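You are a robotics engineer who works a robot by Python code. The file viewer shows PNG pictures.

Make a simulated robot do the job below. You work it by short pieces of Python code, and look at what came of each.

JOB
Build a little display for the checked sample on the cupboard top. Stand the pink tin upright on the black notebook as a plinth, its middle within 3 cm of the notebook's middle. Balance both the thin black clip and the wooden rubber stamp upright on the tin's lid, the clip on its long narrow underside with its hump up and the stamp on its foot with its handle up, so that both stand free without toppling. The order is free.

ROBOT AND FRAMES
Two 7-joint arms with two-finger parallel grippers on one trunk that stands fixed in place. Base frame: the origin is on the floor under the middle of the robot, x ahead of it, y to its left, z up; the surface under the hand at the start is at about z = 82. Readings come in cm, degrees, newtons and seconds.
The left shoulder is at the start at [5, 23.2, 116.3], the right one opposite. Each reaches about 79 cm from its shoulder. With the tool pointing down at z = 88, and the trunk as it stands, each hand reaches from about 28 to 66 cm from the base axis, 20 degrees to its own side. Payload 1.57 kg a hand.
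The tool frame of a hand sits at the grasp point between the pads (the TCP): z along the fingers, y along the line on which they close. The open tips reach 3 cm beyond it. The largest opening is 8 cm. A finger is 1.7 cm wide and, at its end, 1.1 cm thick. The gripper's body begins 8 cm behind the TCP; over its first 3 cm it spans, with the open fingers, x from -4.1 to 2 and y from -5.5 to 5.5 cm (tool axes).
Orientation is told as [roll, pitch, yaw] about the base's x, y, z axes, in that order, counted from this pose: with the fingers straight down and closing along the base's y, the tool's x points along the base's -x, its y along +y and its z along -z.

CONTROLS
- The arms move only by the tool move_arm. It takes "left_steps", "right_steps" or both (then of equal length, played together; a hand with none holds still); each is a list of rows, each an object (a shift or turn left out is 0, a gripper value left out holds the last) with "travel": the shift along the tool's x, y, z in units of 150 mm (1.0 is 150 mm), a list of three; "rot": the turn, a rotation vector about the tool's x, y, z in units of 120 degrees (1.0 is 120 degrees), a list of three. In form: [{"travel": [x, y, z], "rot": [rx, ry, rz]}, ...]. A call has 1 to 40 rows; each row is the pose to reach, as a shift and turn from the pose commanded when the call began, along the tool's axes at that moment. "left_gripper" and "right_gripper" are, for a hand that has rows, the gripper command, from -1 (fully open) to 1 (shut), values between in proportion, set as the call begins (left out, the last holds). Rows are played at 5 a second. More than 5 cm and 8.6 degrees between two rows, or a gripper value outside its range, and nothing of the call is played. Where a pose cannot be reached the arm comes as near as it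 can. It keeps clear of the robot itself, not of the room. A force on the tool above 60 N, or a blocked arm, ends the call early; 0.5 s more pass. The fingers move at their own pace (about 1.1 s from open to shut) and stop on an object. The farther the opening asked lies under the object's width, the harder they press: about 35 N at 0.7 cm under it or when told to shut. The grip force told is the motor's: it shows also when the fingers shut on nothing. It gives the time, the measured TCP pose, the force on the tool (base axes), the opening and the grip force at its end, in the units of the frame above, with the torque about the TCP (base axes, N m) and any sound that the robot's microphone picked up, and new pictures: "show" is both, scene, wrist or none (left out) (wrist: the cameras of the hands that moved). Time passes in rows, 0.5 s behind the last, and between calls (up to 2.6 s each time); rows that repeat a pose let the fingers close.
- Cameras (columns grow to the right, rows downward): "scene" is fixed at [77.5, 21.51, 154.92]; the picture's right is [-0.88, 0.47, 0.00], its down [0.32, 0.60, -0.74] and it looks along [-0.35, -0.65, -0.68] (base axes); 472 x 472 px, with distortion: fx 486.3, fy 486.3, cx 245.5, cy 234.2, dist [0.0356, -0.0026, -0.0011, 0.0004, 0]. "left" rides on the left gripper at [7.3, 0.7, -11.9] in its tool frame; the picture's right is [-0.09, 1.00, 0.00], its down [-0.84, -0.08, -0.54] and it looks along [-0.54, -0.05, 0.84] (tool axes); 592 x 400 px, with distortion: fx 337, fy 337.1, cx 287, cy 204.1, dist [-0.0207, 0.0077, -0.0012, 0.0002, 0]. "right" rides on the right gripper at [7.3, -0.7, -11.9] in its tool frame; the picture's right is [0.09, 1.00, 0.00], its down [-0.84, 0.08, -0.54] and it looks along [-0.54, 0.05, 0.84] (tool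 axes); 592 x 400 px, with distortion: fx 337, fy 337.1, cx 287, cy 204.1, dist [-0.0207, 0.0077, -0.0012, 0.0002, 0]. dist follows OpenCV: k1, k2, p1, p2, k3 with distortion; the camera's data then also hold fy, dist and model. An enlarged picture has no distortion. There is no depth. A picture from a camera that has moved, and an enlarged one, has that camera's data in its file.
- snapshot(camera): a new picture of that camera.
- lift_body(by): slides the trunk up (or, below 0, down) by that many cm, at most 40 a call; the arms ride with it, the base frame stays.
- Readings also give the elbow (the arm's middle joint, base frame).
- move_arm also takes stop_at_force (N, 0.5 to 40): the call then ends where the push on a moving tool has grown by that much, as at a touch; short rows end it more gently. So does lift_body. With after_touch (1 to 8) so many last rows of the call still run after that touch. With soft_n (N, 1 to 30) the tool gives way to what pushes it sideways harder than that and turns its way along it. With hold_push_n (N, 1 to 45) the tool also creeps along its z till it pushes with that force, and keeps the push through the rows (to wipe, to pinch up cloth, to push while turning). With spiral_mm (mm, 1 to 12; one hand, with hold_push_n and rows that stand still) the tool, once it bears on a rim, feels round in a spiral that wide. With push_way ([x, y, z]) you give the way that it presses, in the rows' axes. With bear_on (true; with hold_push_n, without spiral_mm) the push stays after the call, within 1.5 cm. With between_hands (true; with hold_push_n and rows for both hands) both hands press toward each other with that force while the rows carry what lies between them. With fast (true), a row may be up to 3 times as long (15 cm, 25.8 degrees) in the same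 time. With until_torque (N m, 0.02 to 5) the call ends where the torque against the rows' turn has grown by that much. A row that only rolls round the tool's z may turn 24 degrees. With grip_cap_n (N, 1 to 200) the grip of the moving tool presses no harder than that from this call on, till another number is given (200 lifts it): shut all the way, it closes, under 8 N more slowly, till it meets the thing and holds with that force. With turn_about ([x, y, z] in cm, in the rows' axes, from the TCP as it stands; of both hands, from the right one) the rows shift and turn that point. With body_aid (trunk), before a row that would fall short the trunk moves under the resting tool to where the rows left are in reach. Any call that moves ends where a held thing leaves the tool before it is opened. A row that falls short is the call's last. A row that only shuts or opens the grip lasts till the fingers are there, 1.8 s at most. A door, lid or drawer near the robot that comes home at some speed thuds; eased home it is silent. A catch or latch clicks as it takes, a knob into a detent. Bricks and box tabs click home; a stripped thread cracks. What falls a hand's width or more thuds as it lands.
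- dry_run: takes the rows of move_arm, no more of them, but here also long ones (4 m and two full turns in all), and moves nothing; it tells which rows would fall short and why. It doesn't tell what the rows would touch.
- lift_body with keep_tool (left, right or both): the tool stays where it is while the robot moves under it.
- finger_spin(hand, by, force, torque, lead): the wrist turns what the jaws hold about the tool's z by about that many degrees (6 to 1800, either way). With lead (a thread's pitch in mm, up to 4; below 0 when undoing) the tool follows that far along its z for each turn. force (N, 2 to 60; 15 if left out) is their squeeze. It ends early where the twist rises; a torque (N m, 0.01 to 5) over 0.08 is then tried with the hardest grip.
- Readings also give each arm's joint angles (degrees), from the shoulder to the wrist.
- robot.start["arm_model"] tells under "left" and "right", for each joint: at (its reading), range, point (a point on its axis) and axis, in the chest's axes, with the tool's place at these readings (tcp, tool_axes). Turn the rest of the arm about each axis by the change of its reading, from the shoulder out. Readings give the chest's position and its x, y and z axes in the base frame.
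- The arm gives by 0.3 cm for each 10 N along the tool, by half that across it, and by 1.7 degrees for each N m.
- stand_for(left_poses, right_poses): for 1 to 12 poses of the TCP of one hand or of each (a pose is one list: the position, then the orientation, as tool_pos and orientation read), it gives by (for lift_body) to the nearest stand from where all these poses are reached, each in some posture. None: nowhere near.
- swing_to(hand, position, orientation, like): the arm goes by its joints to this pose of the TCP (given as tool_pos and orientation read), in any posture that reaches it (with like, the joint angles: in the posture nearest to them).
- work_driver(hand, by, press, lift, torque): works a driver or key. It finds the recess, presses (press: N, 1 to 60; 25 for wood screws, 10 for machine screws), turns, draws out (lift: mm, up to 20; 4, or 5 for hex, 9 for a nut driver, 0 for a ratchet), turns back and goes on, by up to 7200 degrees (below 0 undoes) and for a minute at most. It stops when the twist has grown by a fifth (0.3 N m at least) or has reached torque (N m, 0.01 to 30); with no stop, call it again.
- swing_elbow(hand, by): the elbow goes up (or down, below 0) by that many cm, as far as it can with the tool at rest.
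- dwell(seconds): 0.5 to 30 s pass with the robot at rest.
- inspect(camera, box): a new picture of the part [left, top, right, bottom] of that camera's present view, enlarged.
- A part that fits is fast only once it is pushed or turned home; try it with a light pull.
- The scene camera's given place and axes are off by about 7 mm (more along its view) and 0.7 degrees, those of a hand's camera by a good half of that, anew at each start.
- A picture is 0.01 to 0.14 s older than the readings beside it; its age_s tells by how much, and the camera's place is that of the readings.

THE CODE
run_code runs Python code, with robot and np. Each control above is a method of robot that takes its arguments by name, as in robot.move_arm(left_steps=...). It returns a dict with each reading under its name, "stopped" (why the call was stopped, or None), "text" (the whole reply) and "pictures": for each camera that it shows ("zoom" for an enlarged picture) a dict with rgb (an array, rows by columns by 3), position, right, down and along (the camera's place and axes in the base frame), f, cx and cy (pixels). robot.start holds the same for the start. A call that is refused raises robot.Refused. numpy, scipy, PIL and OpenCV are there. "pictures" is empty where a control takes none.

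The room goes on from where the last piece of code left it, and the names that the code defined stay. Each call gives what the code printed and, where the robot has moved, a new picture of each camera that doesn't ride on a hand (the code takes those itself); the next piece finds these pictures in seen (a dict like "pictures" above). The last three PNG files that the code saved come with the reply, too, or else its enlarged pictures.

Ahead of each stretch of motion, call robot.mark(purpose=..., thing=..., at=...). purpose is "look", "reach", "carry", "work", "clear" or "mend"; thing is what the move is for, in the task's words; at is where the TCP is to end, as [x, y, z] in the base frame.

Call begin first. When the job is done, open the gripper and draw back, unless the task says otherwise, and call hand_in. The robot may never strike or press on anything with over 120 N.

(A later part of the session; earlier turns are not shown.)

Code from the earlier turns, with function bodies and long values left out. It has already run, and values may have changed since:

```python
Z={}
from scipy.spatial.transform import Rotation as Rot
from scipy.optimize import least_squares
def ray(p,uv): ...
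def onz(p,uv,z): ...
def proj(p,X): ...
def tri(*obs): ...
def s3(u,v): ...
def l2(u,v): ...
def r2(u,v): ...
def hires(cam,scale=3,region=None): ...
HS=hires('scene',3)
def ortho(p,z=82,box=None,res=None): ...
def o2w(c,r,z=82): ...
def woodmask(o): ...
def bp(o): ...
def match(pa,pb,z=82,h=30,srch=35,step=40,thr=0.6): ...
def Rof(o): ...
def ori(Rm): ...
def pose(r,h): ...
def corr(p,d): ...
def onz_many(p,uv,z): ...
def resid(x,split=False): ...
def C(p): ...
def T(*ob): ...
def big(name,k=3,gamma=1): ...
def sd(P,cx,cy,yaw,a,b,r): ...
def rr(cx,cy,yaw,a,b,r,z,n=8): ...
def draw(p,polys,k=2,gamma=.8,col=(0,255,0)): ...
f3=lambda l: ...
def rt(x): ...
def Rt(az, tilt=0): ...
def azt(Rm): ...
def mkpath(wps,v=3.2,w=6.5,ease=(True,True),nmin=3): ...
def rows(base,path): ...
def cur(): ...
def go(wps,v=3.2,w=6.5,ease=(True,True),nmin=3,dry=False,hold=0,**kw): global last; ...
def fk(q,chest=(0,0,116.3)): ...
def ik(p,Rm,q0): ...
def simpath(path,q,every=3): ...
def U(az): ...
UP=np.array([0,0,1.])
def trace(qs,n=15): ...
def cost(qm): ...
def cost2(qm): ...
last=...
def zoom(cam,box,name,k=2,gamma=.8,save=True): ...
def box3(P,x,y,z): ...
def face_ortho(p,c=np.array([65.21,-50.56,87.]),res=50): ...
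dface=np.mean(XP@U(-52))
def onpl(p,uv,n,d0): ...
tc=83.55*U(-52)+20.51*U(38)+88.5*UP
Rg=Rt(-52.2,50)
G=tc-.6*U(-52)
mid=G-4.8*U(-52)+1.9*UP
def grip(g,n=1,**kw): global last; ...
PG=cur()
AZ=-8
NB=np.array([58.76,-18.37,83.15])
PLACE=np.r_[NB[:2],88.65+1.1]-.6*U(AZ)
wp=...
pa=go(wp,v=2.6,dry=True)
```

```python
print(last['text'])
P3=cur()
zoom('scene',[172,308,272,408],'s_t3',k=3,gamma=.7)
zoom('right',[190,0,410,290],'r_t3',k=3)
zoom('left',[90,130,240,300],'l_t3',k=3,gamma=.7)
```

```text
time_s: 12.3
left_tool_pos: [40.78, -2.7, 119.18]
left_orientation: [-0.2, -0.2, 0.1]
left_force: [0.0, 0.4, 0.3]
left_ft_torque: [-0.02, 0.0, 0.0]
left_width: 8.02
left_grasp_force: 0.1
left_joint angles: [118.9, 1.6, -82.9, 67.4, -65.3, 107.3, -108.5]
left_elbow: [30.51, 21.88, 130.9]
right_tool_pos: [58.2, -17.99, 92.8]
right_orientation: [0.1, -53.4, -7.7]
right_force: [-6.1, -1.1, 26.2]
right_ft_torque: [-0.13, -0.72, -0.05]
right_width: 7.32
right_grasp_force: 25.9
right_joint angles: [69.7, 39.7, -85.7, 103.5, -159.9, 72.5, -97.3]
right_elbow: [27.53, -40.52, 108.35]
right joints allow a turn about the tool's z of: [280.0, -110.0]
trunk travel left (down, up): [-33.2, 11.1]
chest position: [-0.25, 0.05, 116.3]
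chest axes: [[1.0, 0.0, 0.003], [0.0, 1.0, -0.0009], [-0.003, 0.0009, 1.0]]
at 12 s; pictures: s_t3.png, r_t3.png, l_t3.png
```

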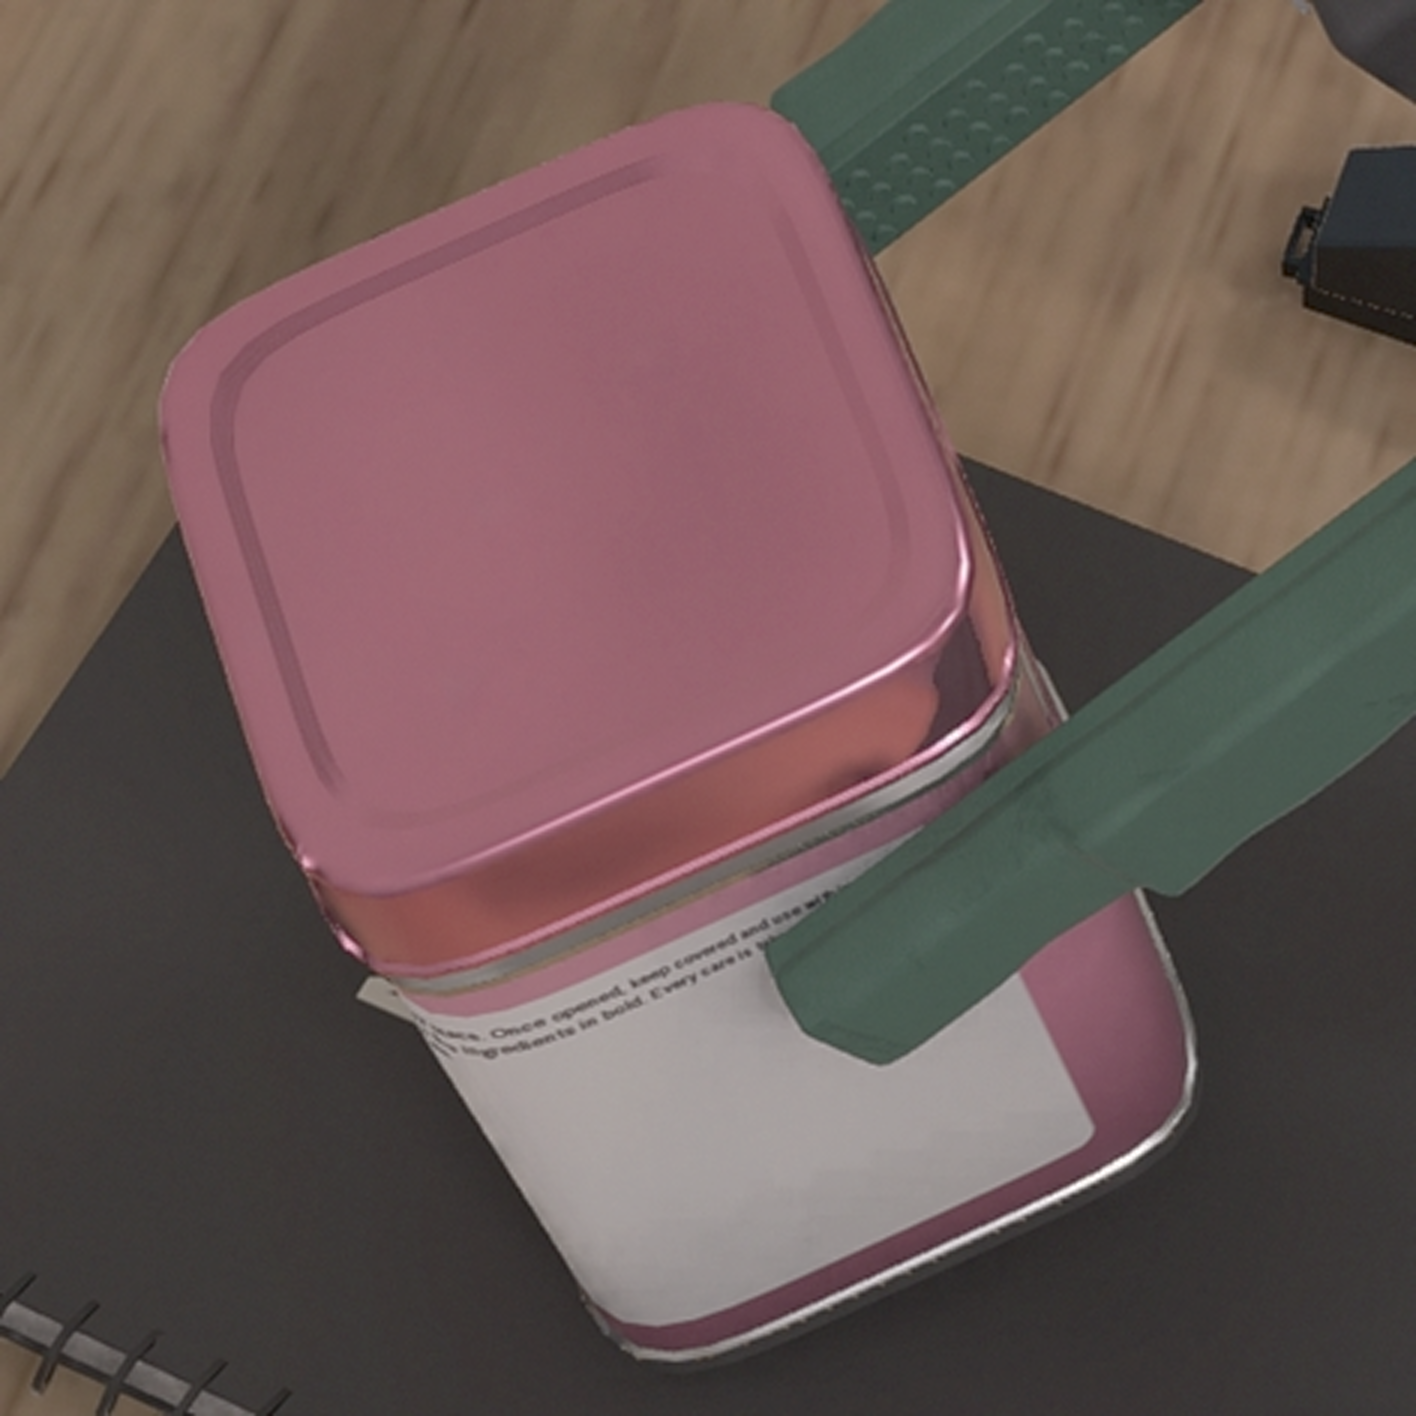

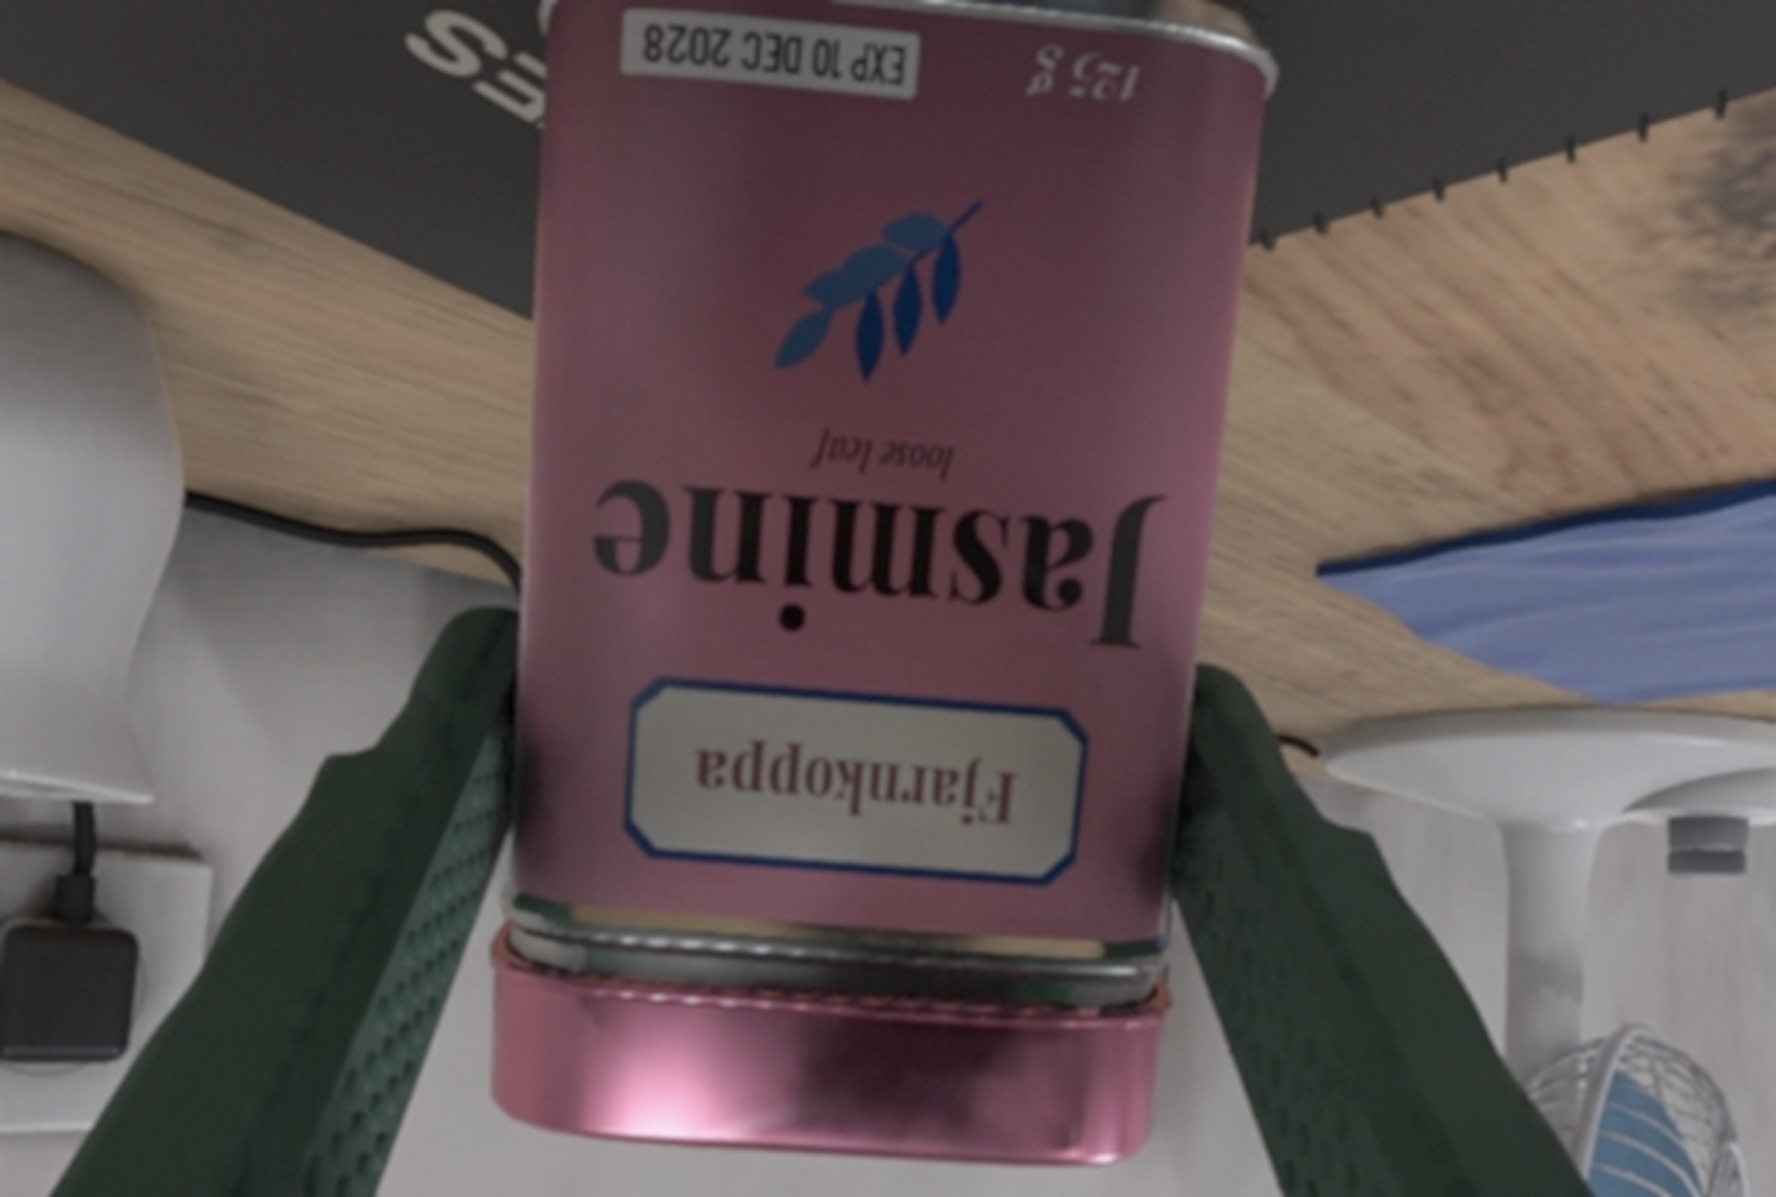

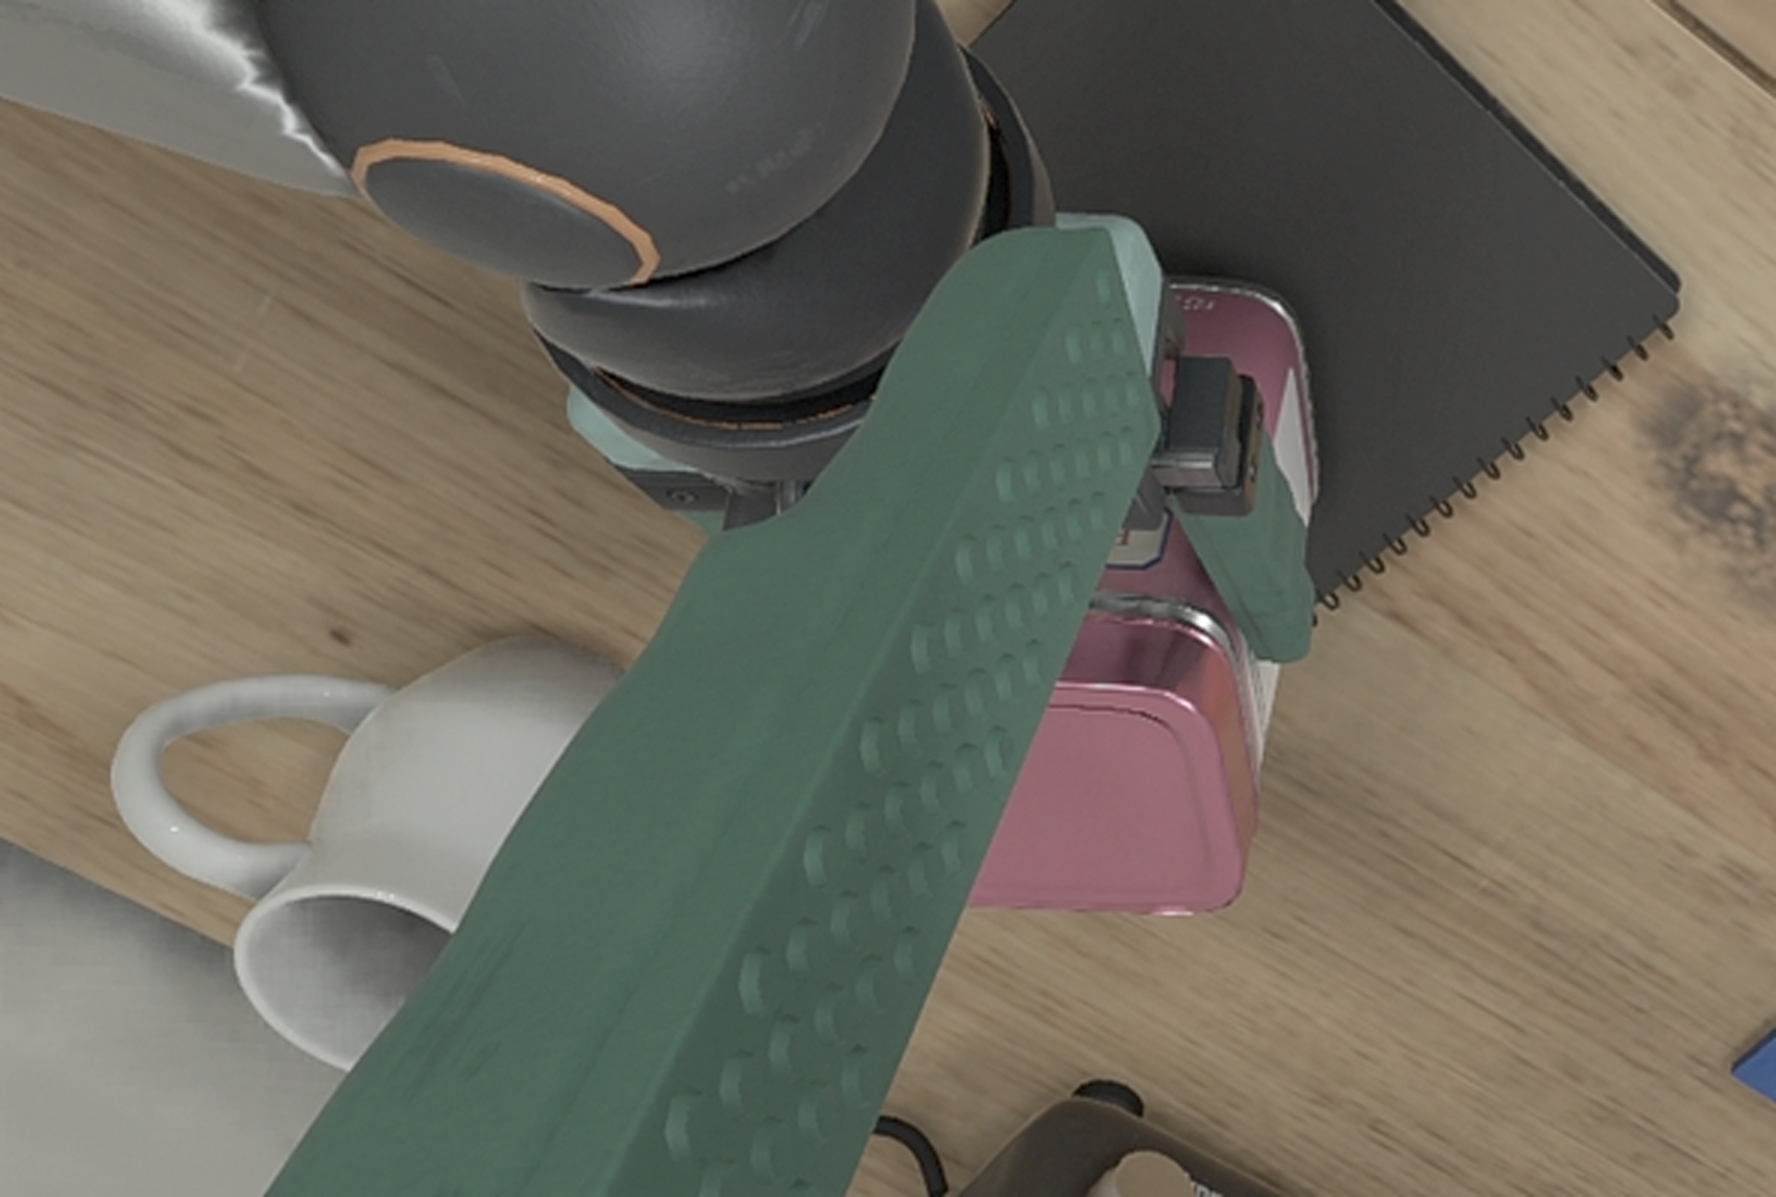

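```python
A=[(686,652),(1053,686),(1077,711),(1073,823),(1045,848),(675,816),(650,788),(660,673),(806,601),(793,394),(965,272),(911,152),(908,197)]
B=[(659,676),(1066,709),(1088,736),(1077,859),(1047,886),(650,857),(624,827),(631,701),(792,618),(775,367),(982,202),(920,34),(916,98)]
c0=83.55*U(-52)+20.51*U(38)+82.05*UP;Rz=lambda a:Rot.from_euler('z',a,degrees=True).as_matrix()
MP=np.array([Rz(-52).T@(onpl(C(Z['r_tin2']),uv,U(-52),dface)-c0) for uv in f3(A)])
lid=f3([(160,410),(180,350),(300,266),(450,200),(600,137),(730,101),(790,125),(200,575),(250,725),(600,806),(800,712),(880,280),(930,430)])
def rp(x,wl=1):
    Rm=Rot.from_euler('xyz',x[3:],degrees=True).as_matrix()
    r=(proj(C(Z['r_t3']),MP@Rm.T+x[:3])-f3(B)).ravel()
    n=Rm[:,2];l=[sd(Rm.T@(onpl(C(Z['s_t3']),uv,n,x[:3]@n+11.45)-x[:3]),0,0,0,3.72,3.72,1.3)*20*wl for uv in lid]
    return np.r_[r,l]
for wl in (0,1):
    s=least_squares(rp,[58.8,-18,83.2,0,5,-8],args=(wl,));print(s.x,np.abs(s.fun).max(), rp(s.x)[-13:]/20)
TP3=s.x;Rm=Rot.from_euler('xyz',s.x[3:],degrees=True).as_matrix()
print('bottom edges',s.x[:3]+Rm@[3.65,0,0],s.x[:3]+Rm@[-3.65,0,0])
print('TCP in tin',Rm.T@(P3[0]-s.x[:3]),'tip',Rm.T@(P3[0]+3*P3[1][:,2]-s.x[:3]))
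print('TCP before',Rz(-52).T@(PG[0]-c0),Rz(-52).T@(PG[0]+3*PG[1][:,2]-c0))
for uv in [(740,555),(580,930),(19,665)]: print(onz(C(Z['s_a']),(uv[0]/2,uv[1]/2),83.15))
for uv in [(921,1102),(820,1337),(463,1170)]: print(onz(C(HS),uv,83.15))
```

```text
[ 59.08 -18.07  84.04  -0.09  13.68  -8.22] 0.9569132798736746 [ 0.21  0.25  0.27  0.28  0.26  0.12 -0.04  0.2   0.16 -0.1  -0.16  0.02 -0.08]
[ 59.08 -18.23  84.02  -0.7   14.02 -11.03] 3.2191622681776932 [ 0.16  0.08  0.02  0.11  0.16  0.06 -0.08  0.13 -0.    0.1  -0.06  0.09  0.08]
bottom edges [ 62.55 -18.91  83.14] [ 55.6  -17.55  84.9 ]
TCP in tin [-3.01 -0.03  8.3 ] tip [-0.24  0.13  7.15]
TCP before [-0.64  0.06  6.58] [1.66 0.05 4.65]
[ 46.63 -14.57  83.15]
[58.38 -5.48 83.15]
[ 70.95 -22.22  83.15]
[ 46.61 -14.5   83.15]
[58.26 -5.54 83.15]
[ 70.9  -22.26  83.15]
at 12 s; pictures: none, as the robot has not moved
```

```python
x=least_squares(rp,TP3,args=(0,)).x;Rm=Rot.from_euler('xyz',x[3:],degrees=True).as_matrix()
edge=x[:3]+Rm@[3.65,0,0];ax=U(x[5]+90)
CMD=(PLACE+1.1*UP+[0,.15,0],Rt(-7.8,50))
dp=CMD[0]-P3[0];dr=Rot.from_matrix(CMD[1]@P3[1].T).as_rotvec()
path=[]
for f,k in zip([.1,.28,.5,.72,.9,1],[.65,.35,.15,.1,.08,.06]):
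    Q=Rot.from_rotvec(-ax*np.radians(x[4])*f).as_matrix()
    path.append((edge+Q@(P3[0]-edge)+k*dp,Rot.from_rotvec(k*dr).as_matrix()@Q@P3[1]))
for p,r in path: print(p,ori(r))
d=robot.dry_run(right_steps=rows(CMD,path));print(d)
if 'every row' in d['text']:
    robot.mark(purpose='mend',thing='pink tin',at=path[-1][0].tolist())
    last=robot.move_arm(right_steps=rows(CMD,path));print(last['stopped'],last['text'])
    zoom('right',[0,0,592,400],'r_c');zoom('scene',[150,250,350,450],'s_a')
```

```text
[ 57.95 -18.05  91.42] [  0.01 -52.56  -7.75]
[ 57.56 -17.95  91.8 ] [ -0.   -56.04  -7.68]
[ 57.09 -17.85  91.91] [ -0.04 -59.73  -7.61]
[ 56.63 -17.78  91.71] [ -0.11 -62.91  -7.54]
[ 56.27 -17.72  91.48] [ -0.18 -65.44  -7.47]
[ 56.07 -17.69  91.36] [ -0.22 -66.88  -7.43]
{'stopped': None, 'text': 'right hand would fall short: row 6 (row 6: joint 3, 5 at its end (1 is at the shoulder); short by 0.3 cm and 2.0 degrees; another posture of the arm reaches the last pose; with body_aid the robot looks for a place from which the rows are in reach)', 'right hand would fall short': 'row 6 (row 6: joint 3, 5 at its end (1 is at the shoulder); short by 0.3 cm and 2.0 degrees; another posture of the arm reaches the last pose; with body_aid the robot looks for a place from which the rows are in reach)', 'pictures': {}}
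at 12 s; pictures: scene
```

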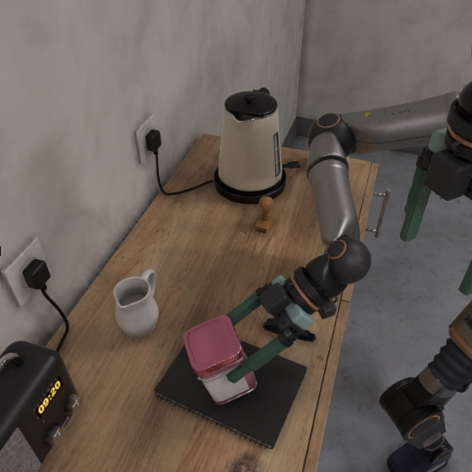

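```python
path=[]
for f,k in zip([.08,.22,.4,.58,.72,.82,.88],[.65,.35,.15,.1,.08,.07,.07]):
    Q=Rot.from_rotvec(-ax*np.radians(x[4])*f).as_matrix()
    path.append((edge+Q@(P3[0]-edge)+k*dp,Rot.from_rotvec(k*dr).as_matrix()@Q@P3[1]))
print(path[-1][0],ori(path[-1][1]))
d=robot.dry_run(right_steps=rows(CMD,path));print(d['text'])
if 'every row' in d['text']:
    robot.mark(purpose='mend',thing='pink tin',at=path[-1][0].tolist())
    last=robot.move_arm(right_steps=rows(CMD,path));print(last['stopped'],last['text'])
    zoom('right',[190,0,410,290],'r_t4',k=3);zoom('scene',[150,250,350,450],'s_a')
```

```text
[ 56.31 -17.73  91.53] [ -0.17 -65.2   -7.48]
every row is in reach
None time_s: 14.2
left_tool_pos: [40.93, -2.83, 119.09]
left_orientation: [-0.1, 0.0, 0.2]
left_force: [0.3, -0.3, -0.4]
left_ft_torque: [0.02, 0.01, -0.02]
left_width: 8.02
left_grasp_force: 0.0
left_joint angles: [119.0, 1.6, -82.9, 67.4, -65.2, 107.3, -108.5]
left_elbow: [30.46, 22.12, 130.76]
right_tool_pos: [56.27, -17.98, 91.5]
right_orientation: [-0.1, -65.5, -7.7]
right_force: [0.9, -0.4, 1.3]
right_ft_torque: [-0.01, -0.14, -0.03]
right_width: 7.34
right_grasp_force: 26.7
right_joint angles: [106.8, 19.7, -146.5, 108.8, -164.3, 69.6, -40.6]
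right_elbow: [32.57, -32.1, 123.03]
right joints allow a turn about the tool's z of: [210.0, -130.0]
trunk travel left (down, up): [-33.2, 11.1]
chest position: [-0.14, 0.01, 116.34]
chest axes: [[1.0, 0.0, 0.0001], [0.0, 1.0, 0.0], [-0.0001, 0.0, 1.0]]
at 14 s; pictures: scene, r_t4.png, s_a.png
```

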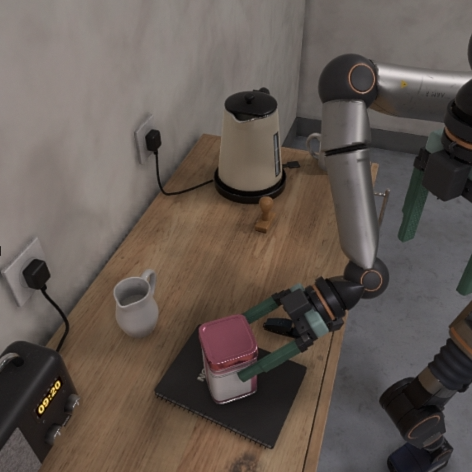

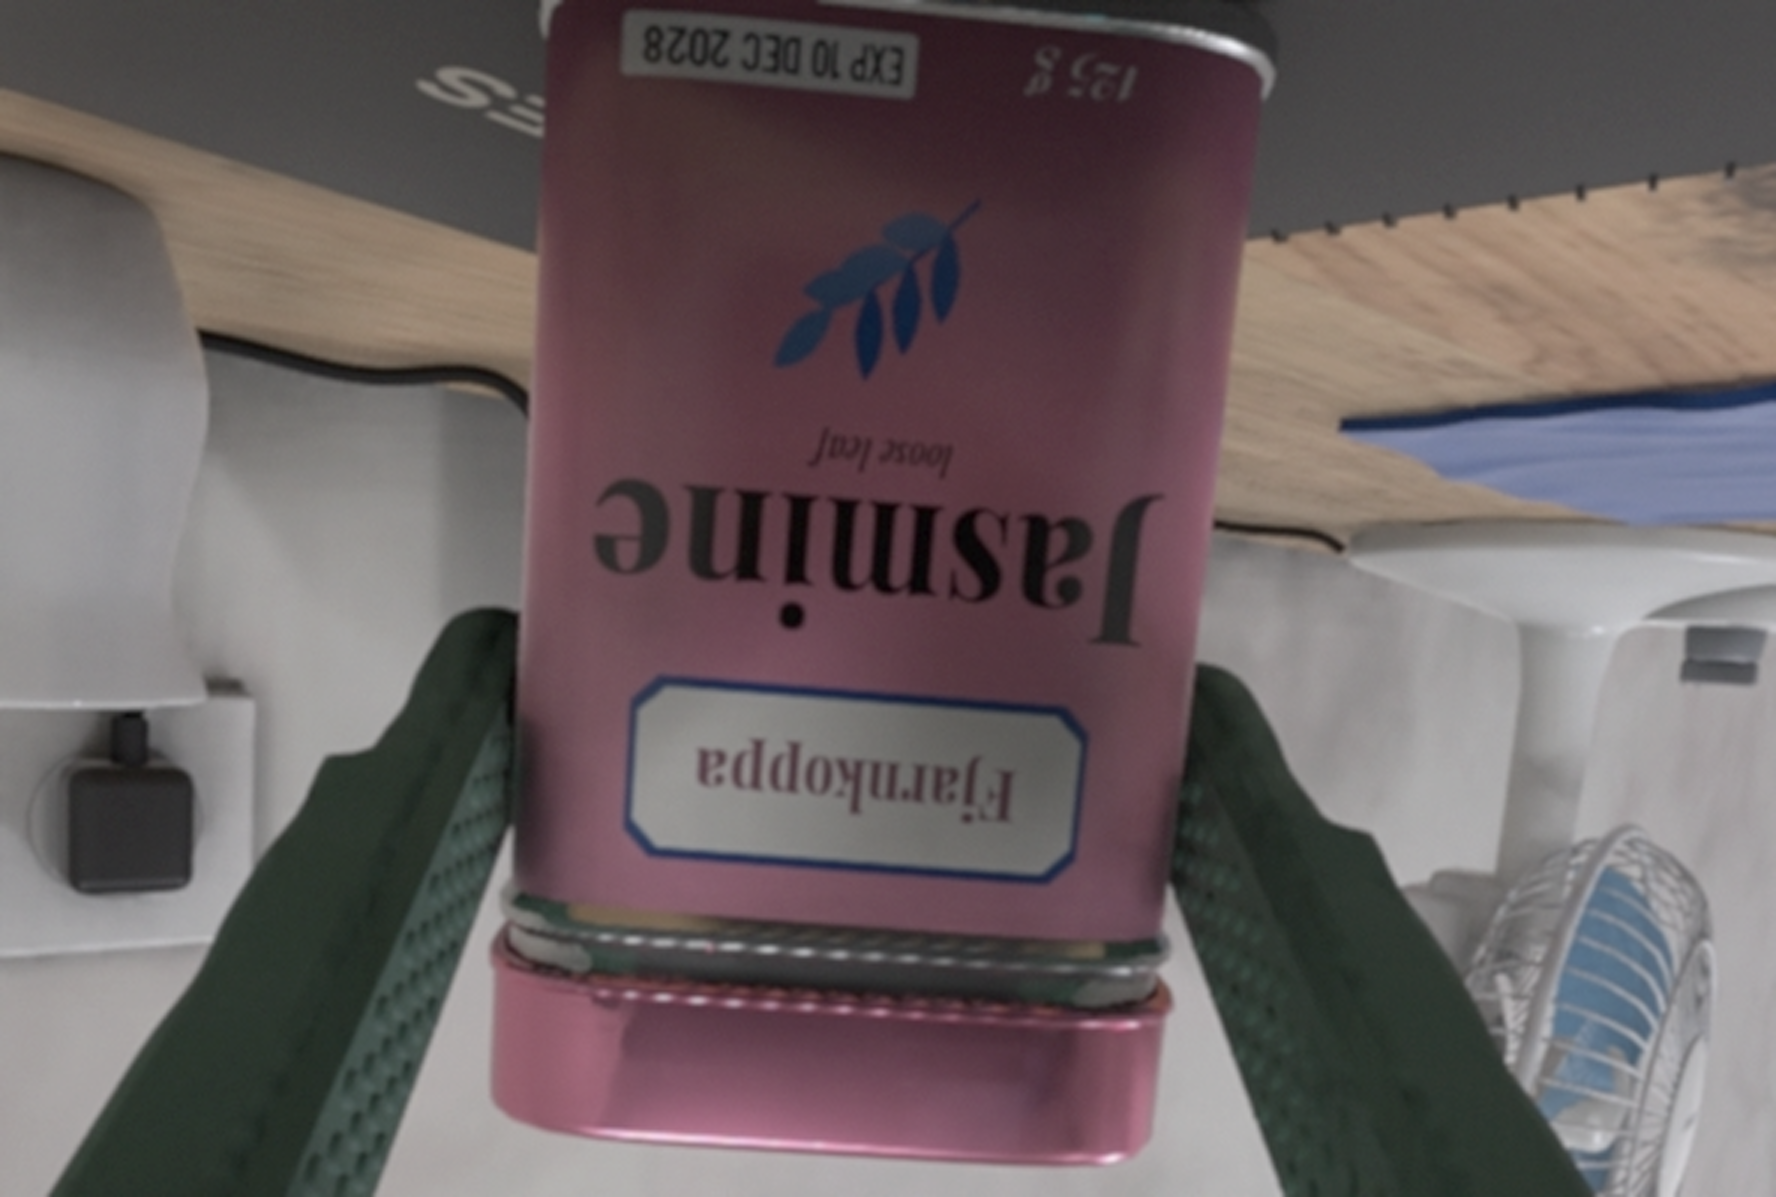

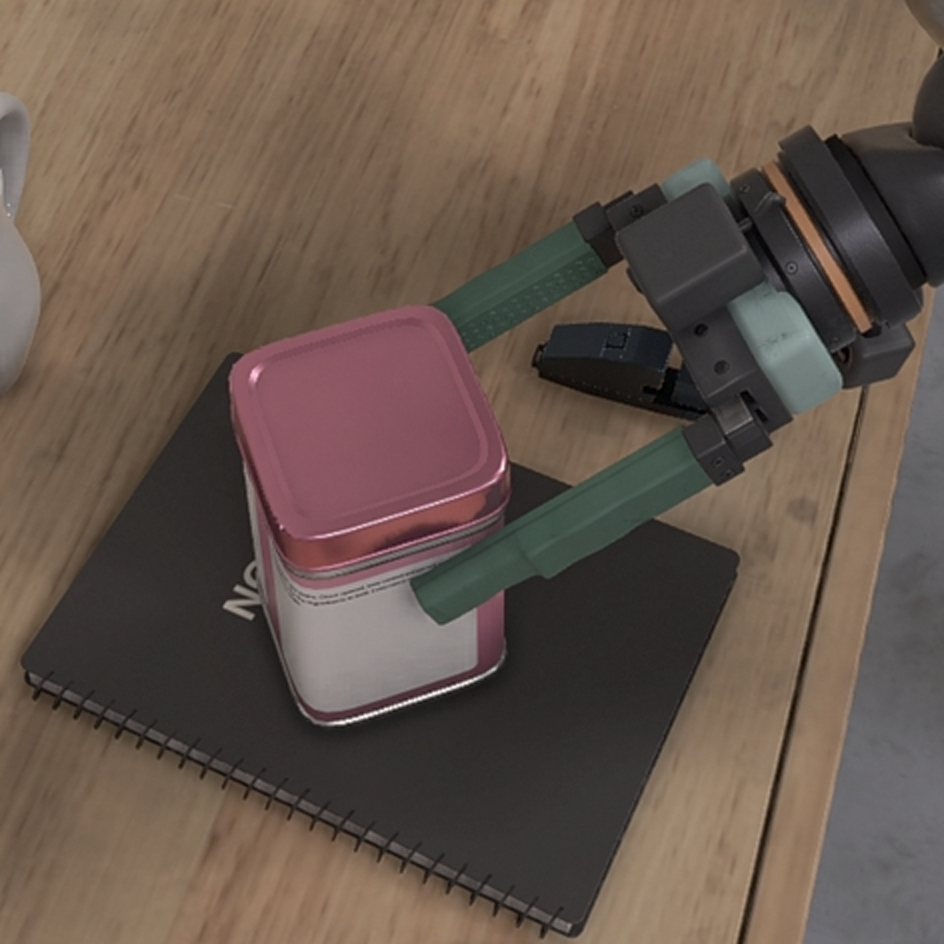

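```python
t,r=cur();back=t-6*r[:,2]+1.5*UP
robot.mark(purpose='clear',thing='pink tin',at=back.tolist())
grip(-1)
cl=dict(tab=T(('s_clip',(384,284)),('l_clip',(375,84)),('r_clip',(422,107)))[0],tab2=T(('s_clip',(79,205)),('r_clip',(169,284)))[0],
c1=T(('s_clip',(255,178)),('l_clip',(256,196)),('r_clip',(311,194)))[0],c2=T(('s_clip',(241,225)),('l_clip',(310,234)),('r_clip',(337,236)))[0],
btn=T(('s_clip',(180,186)),('l_clip',(252,265)),('r_clip',(266,254)))[0])
CC=(cl['tab']+cl['tab2'])/2;dv=cl['tab2']-cl['tab'];CA=np.degrees(np.arctan2(dv[1],dv[0]));print(CC,CA)
for k,v in cl.items(): print(k,Rz(CA).T@(v-CC*[1,1,0]))
CP=np.r_[CC[:2],91.5]+1.0*U(CA)
wpc=[(back,Rt(-8,59)),(np.array([47.3,-19,96]),Rt(-22,32)),(CP,Rt(CA,0))]
pa=go(wpc,dry=True)
TC=np.array([59,-18.3])
for p,r in pa:
    pts=np.array([p+r@[sx,sy,sz] for sx in(-.9,.9) for sy in(-5.1,-4,4,5.1) for sz in (3,1,-1,-3)]+[p+r@[-4.1,sy,-8] for sy in (-2,2)])
    pts=pts[pts[:,2]<96]
    print(p,ori(r).round(0),'tin gap',sd(pts,*TC,-8,3.75,3.75,1.3).min().round(2),'wr-left',round(np.linalg.norm(p-21*r[:,2]-[41,-8,116]),1))
zoom('scene',[0,0,472,472],'s_a');
```

```text
stopped None
time_s: 15.1
right_tool_pos: [56.31, -17.84, 91.54]
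right_orientation: [-0.2, -65.4, -7.7]
right_force: [-1.2, -0.2, -0.4]
right_mean force: [-0.05, -0.24, 0.06]
right_ft_torque: [-0.04, 0.01, -0.02]
right_width: 7.97
right_grasp_force: 0.1
right_joint angles: [106.6, 19.6, -146.4, 108.7, -164.2, 69.7, -40.7]
right_elbow: [32.57, -32.19, 122.49]
right joints allow a turn about the tool's z of: [210.0, -130.0]
[ 45.19 -22.66  82.5 ] -44.7621219908379
tab [-4.82 -0.   82.46]
tab2 [ 4.82  0.   82.54]
c1 [-0.41 -0.92 84.77]
c2 [-0.4   0.92 84.76]
btn [ 1.71 -0.01 84.7 ]
16 every row is in reach
[ 55.31 -17.69  92.32] [ -0. -65.  -8.] tin gap 0.15 wr-left 16.9
[ 53.39 -17.44  93.85] [ -0. -63.  -8.] tin gap 0.18 wr-left 15.6
[ 51.18 -17.25  95.38] [ -0. -60.  -8.] tin gap 1.54 wr-left 14.4
[ 50.   -17.31  95.64] [  0. -56.  -9.] tin gap 2.47 wr-left 13.6
[ 49.08 -17.57  95.8 ] [  0. -51. -11.] tin gap 3.14 wr-left 12.3
[ 48.35 -17.97  95.91] [  0. -45. -14.] tin gap 3.68 wr-left 10.7
[ 47.78 -18.44  95.97] [  0. -39. -18.] tin gap 3.94 wr-left 9.3
[ 47.35 -18.93  96.  ] [  0. -33. -22.] tin gap 4.19 wr-left 8.3
[ 47.01 -19.42  95.9 ] [  0. -28. -25.] tin gap 4.4 wr-left 8.0
[ 46.69 -19.99  95.52] [  0. -22. -28.] tin gap 4.6 wr-left 8.4
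[ 46.41 -20.63  94.92] [  0. -17. -32.] tin gap 4.75 wr-left 9.4
[ 46.17 -21.34  94.12] [  0. -12. -35.] tin gap 4.85 wr-left 11.0
[ 46.   -22.11  93.16] [  0.  -7. -39.] tin gap 4.88 wr-left 12.9
[ 45.93 -22.72  92.35] [ -0.  -4. -42.] tin gap 4.84 wr-left 14.6
[ 45.9  -23.14  91.79] [  0.  -1. -44.] tin gap 4.81 wr-left 15.9
[ 45.9  -23.36  91.5 ] [  0.   0. -45.] tin gap 4.8 wr-left 16.5
at 15 s; pictures: scene, s_a.png
```

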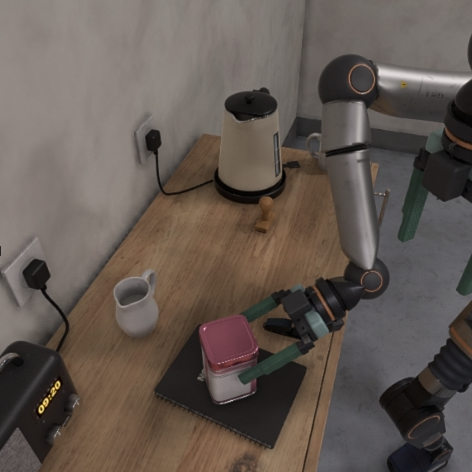

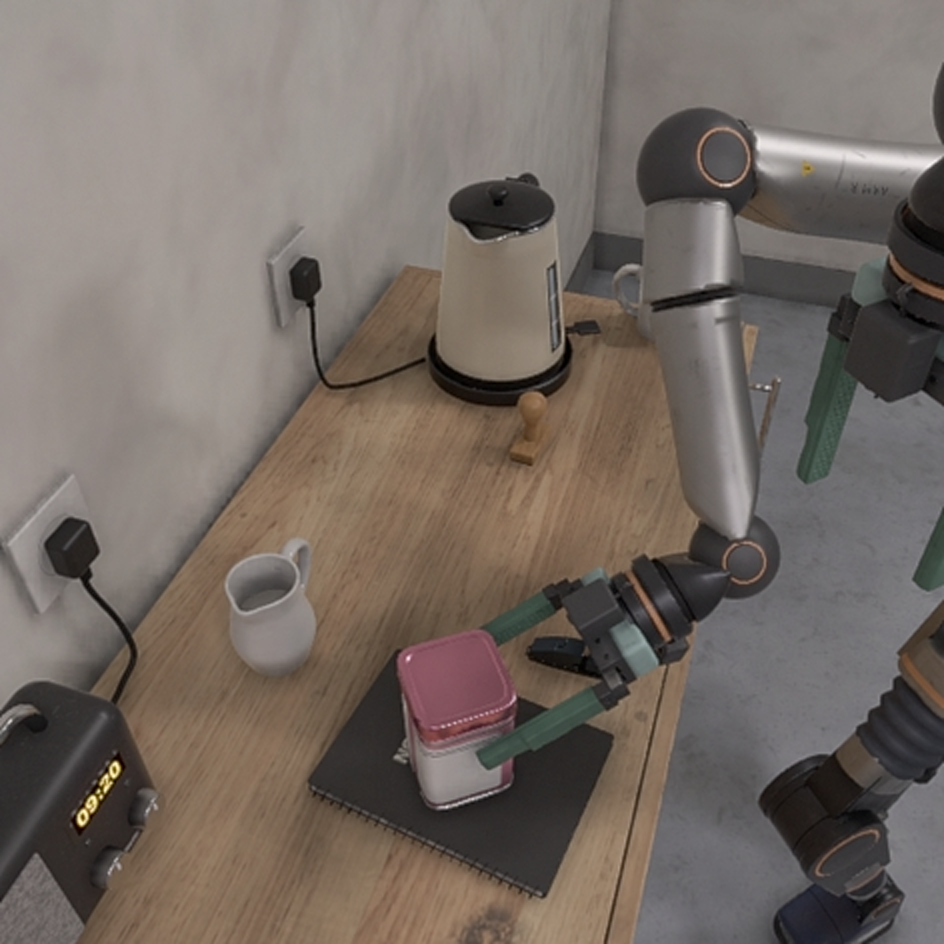

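```python
t,r=cur();back=t-4.5*U(-7.7)+1.0*UP
CP=np.r_[CC[:2],91.5]+.5*U(CA)
wpc=[(back,Rt(-7.7,59)),(np.array([47.5,-21.3,93]),Rt(-18,32)),(CP,Rt(CA,0))]
pa=mkpath([cur()]+wpc)
gaps=[];wl=[]
for p,r in pa:
    pts=np.array([p+r@[sx,sy,sz] for sx in(-.9,.9) for sy in(-5.1,-4,4,5.1) for sz in (3,1,-1,-3)]+[p+r@[-4.1,sy,-8] for sy in (-2,2)])
    pts=pts[pts[:,2]<96];gaps.append(sd(pts,59,-18.2,-8,3.75,3.75,1.3).min());wl.append(np.linalg.norm(p-21*r[:,2]-[41,-8,116]))
print(np.array(gaps),np.array(wl))
d=robot.dry_run(right_steps=rows(cur(),pa));print(d['text'])
if 'every row' in d['text'] and min(gaps)>0.1 and min(gaps[3:])>1 and min(wl)>10:
    robot.mark(purpose='reach',thing='thin black clip',at=[CP[0],CP[1],85.7])
    go(wpc)
    zoom('right',[150,50,450,350],'r_clip2',k=3,gamma=.55);zoom('scene',[172,300,282,410],'s_t5',k=3)
```

```text
[0.2  0.32 1.55 2.4  3.11 3.62 4.01 4.36 4.68 4.93 5.12 5.21 5.22 5.19 5.16] [17.18 16.43 15.41 14.29 13.26 12.46 11.87 11.5  11.56 12.04 12.89 14.02 15.01 15.71 16.07]
every row is in reach
15 rows; stopped: None
time_s: 19.1
left_tool_pos: [40.95, -2.83, 119.06]
right_tool_pos: [45.58, -23.19, 91.36]
right_orientation: [-0.2, -0.2, -44.4]
right_force: [0.3, -0.2, 0.1]
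right_ft_torque: [0.0, 0.02, -0.03]
right_width: 7.97
right_grasp_force: 0.1
right_joint angles: [103.2, 45.4, -115.3, 99.1, -83.2, 73.2, -85.1]
right_elbow: [26.45, -42.61, 120.45]
right joints allow a turn about the tool's z of: [260.0, -80.0]
chest position: [-0.13, 0.01, 116.36]
at 19 s; pictures: scene, r_clip2.png, s_t5.png
```

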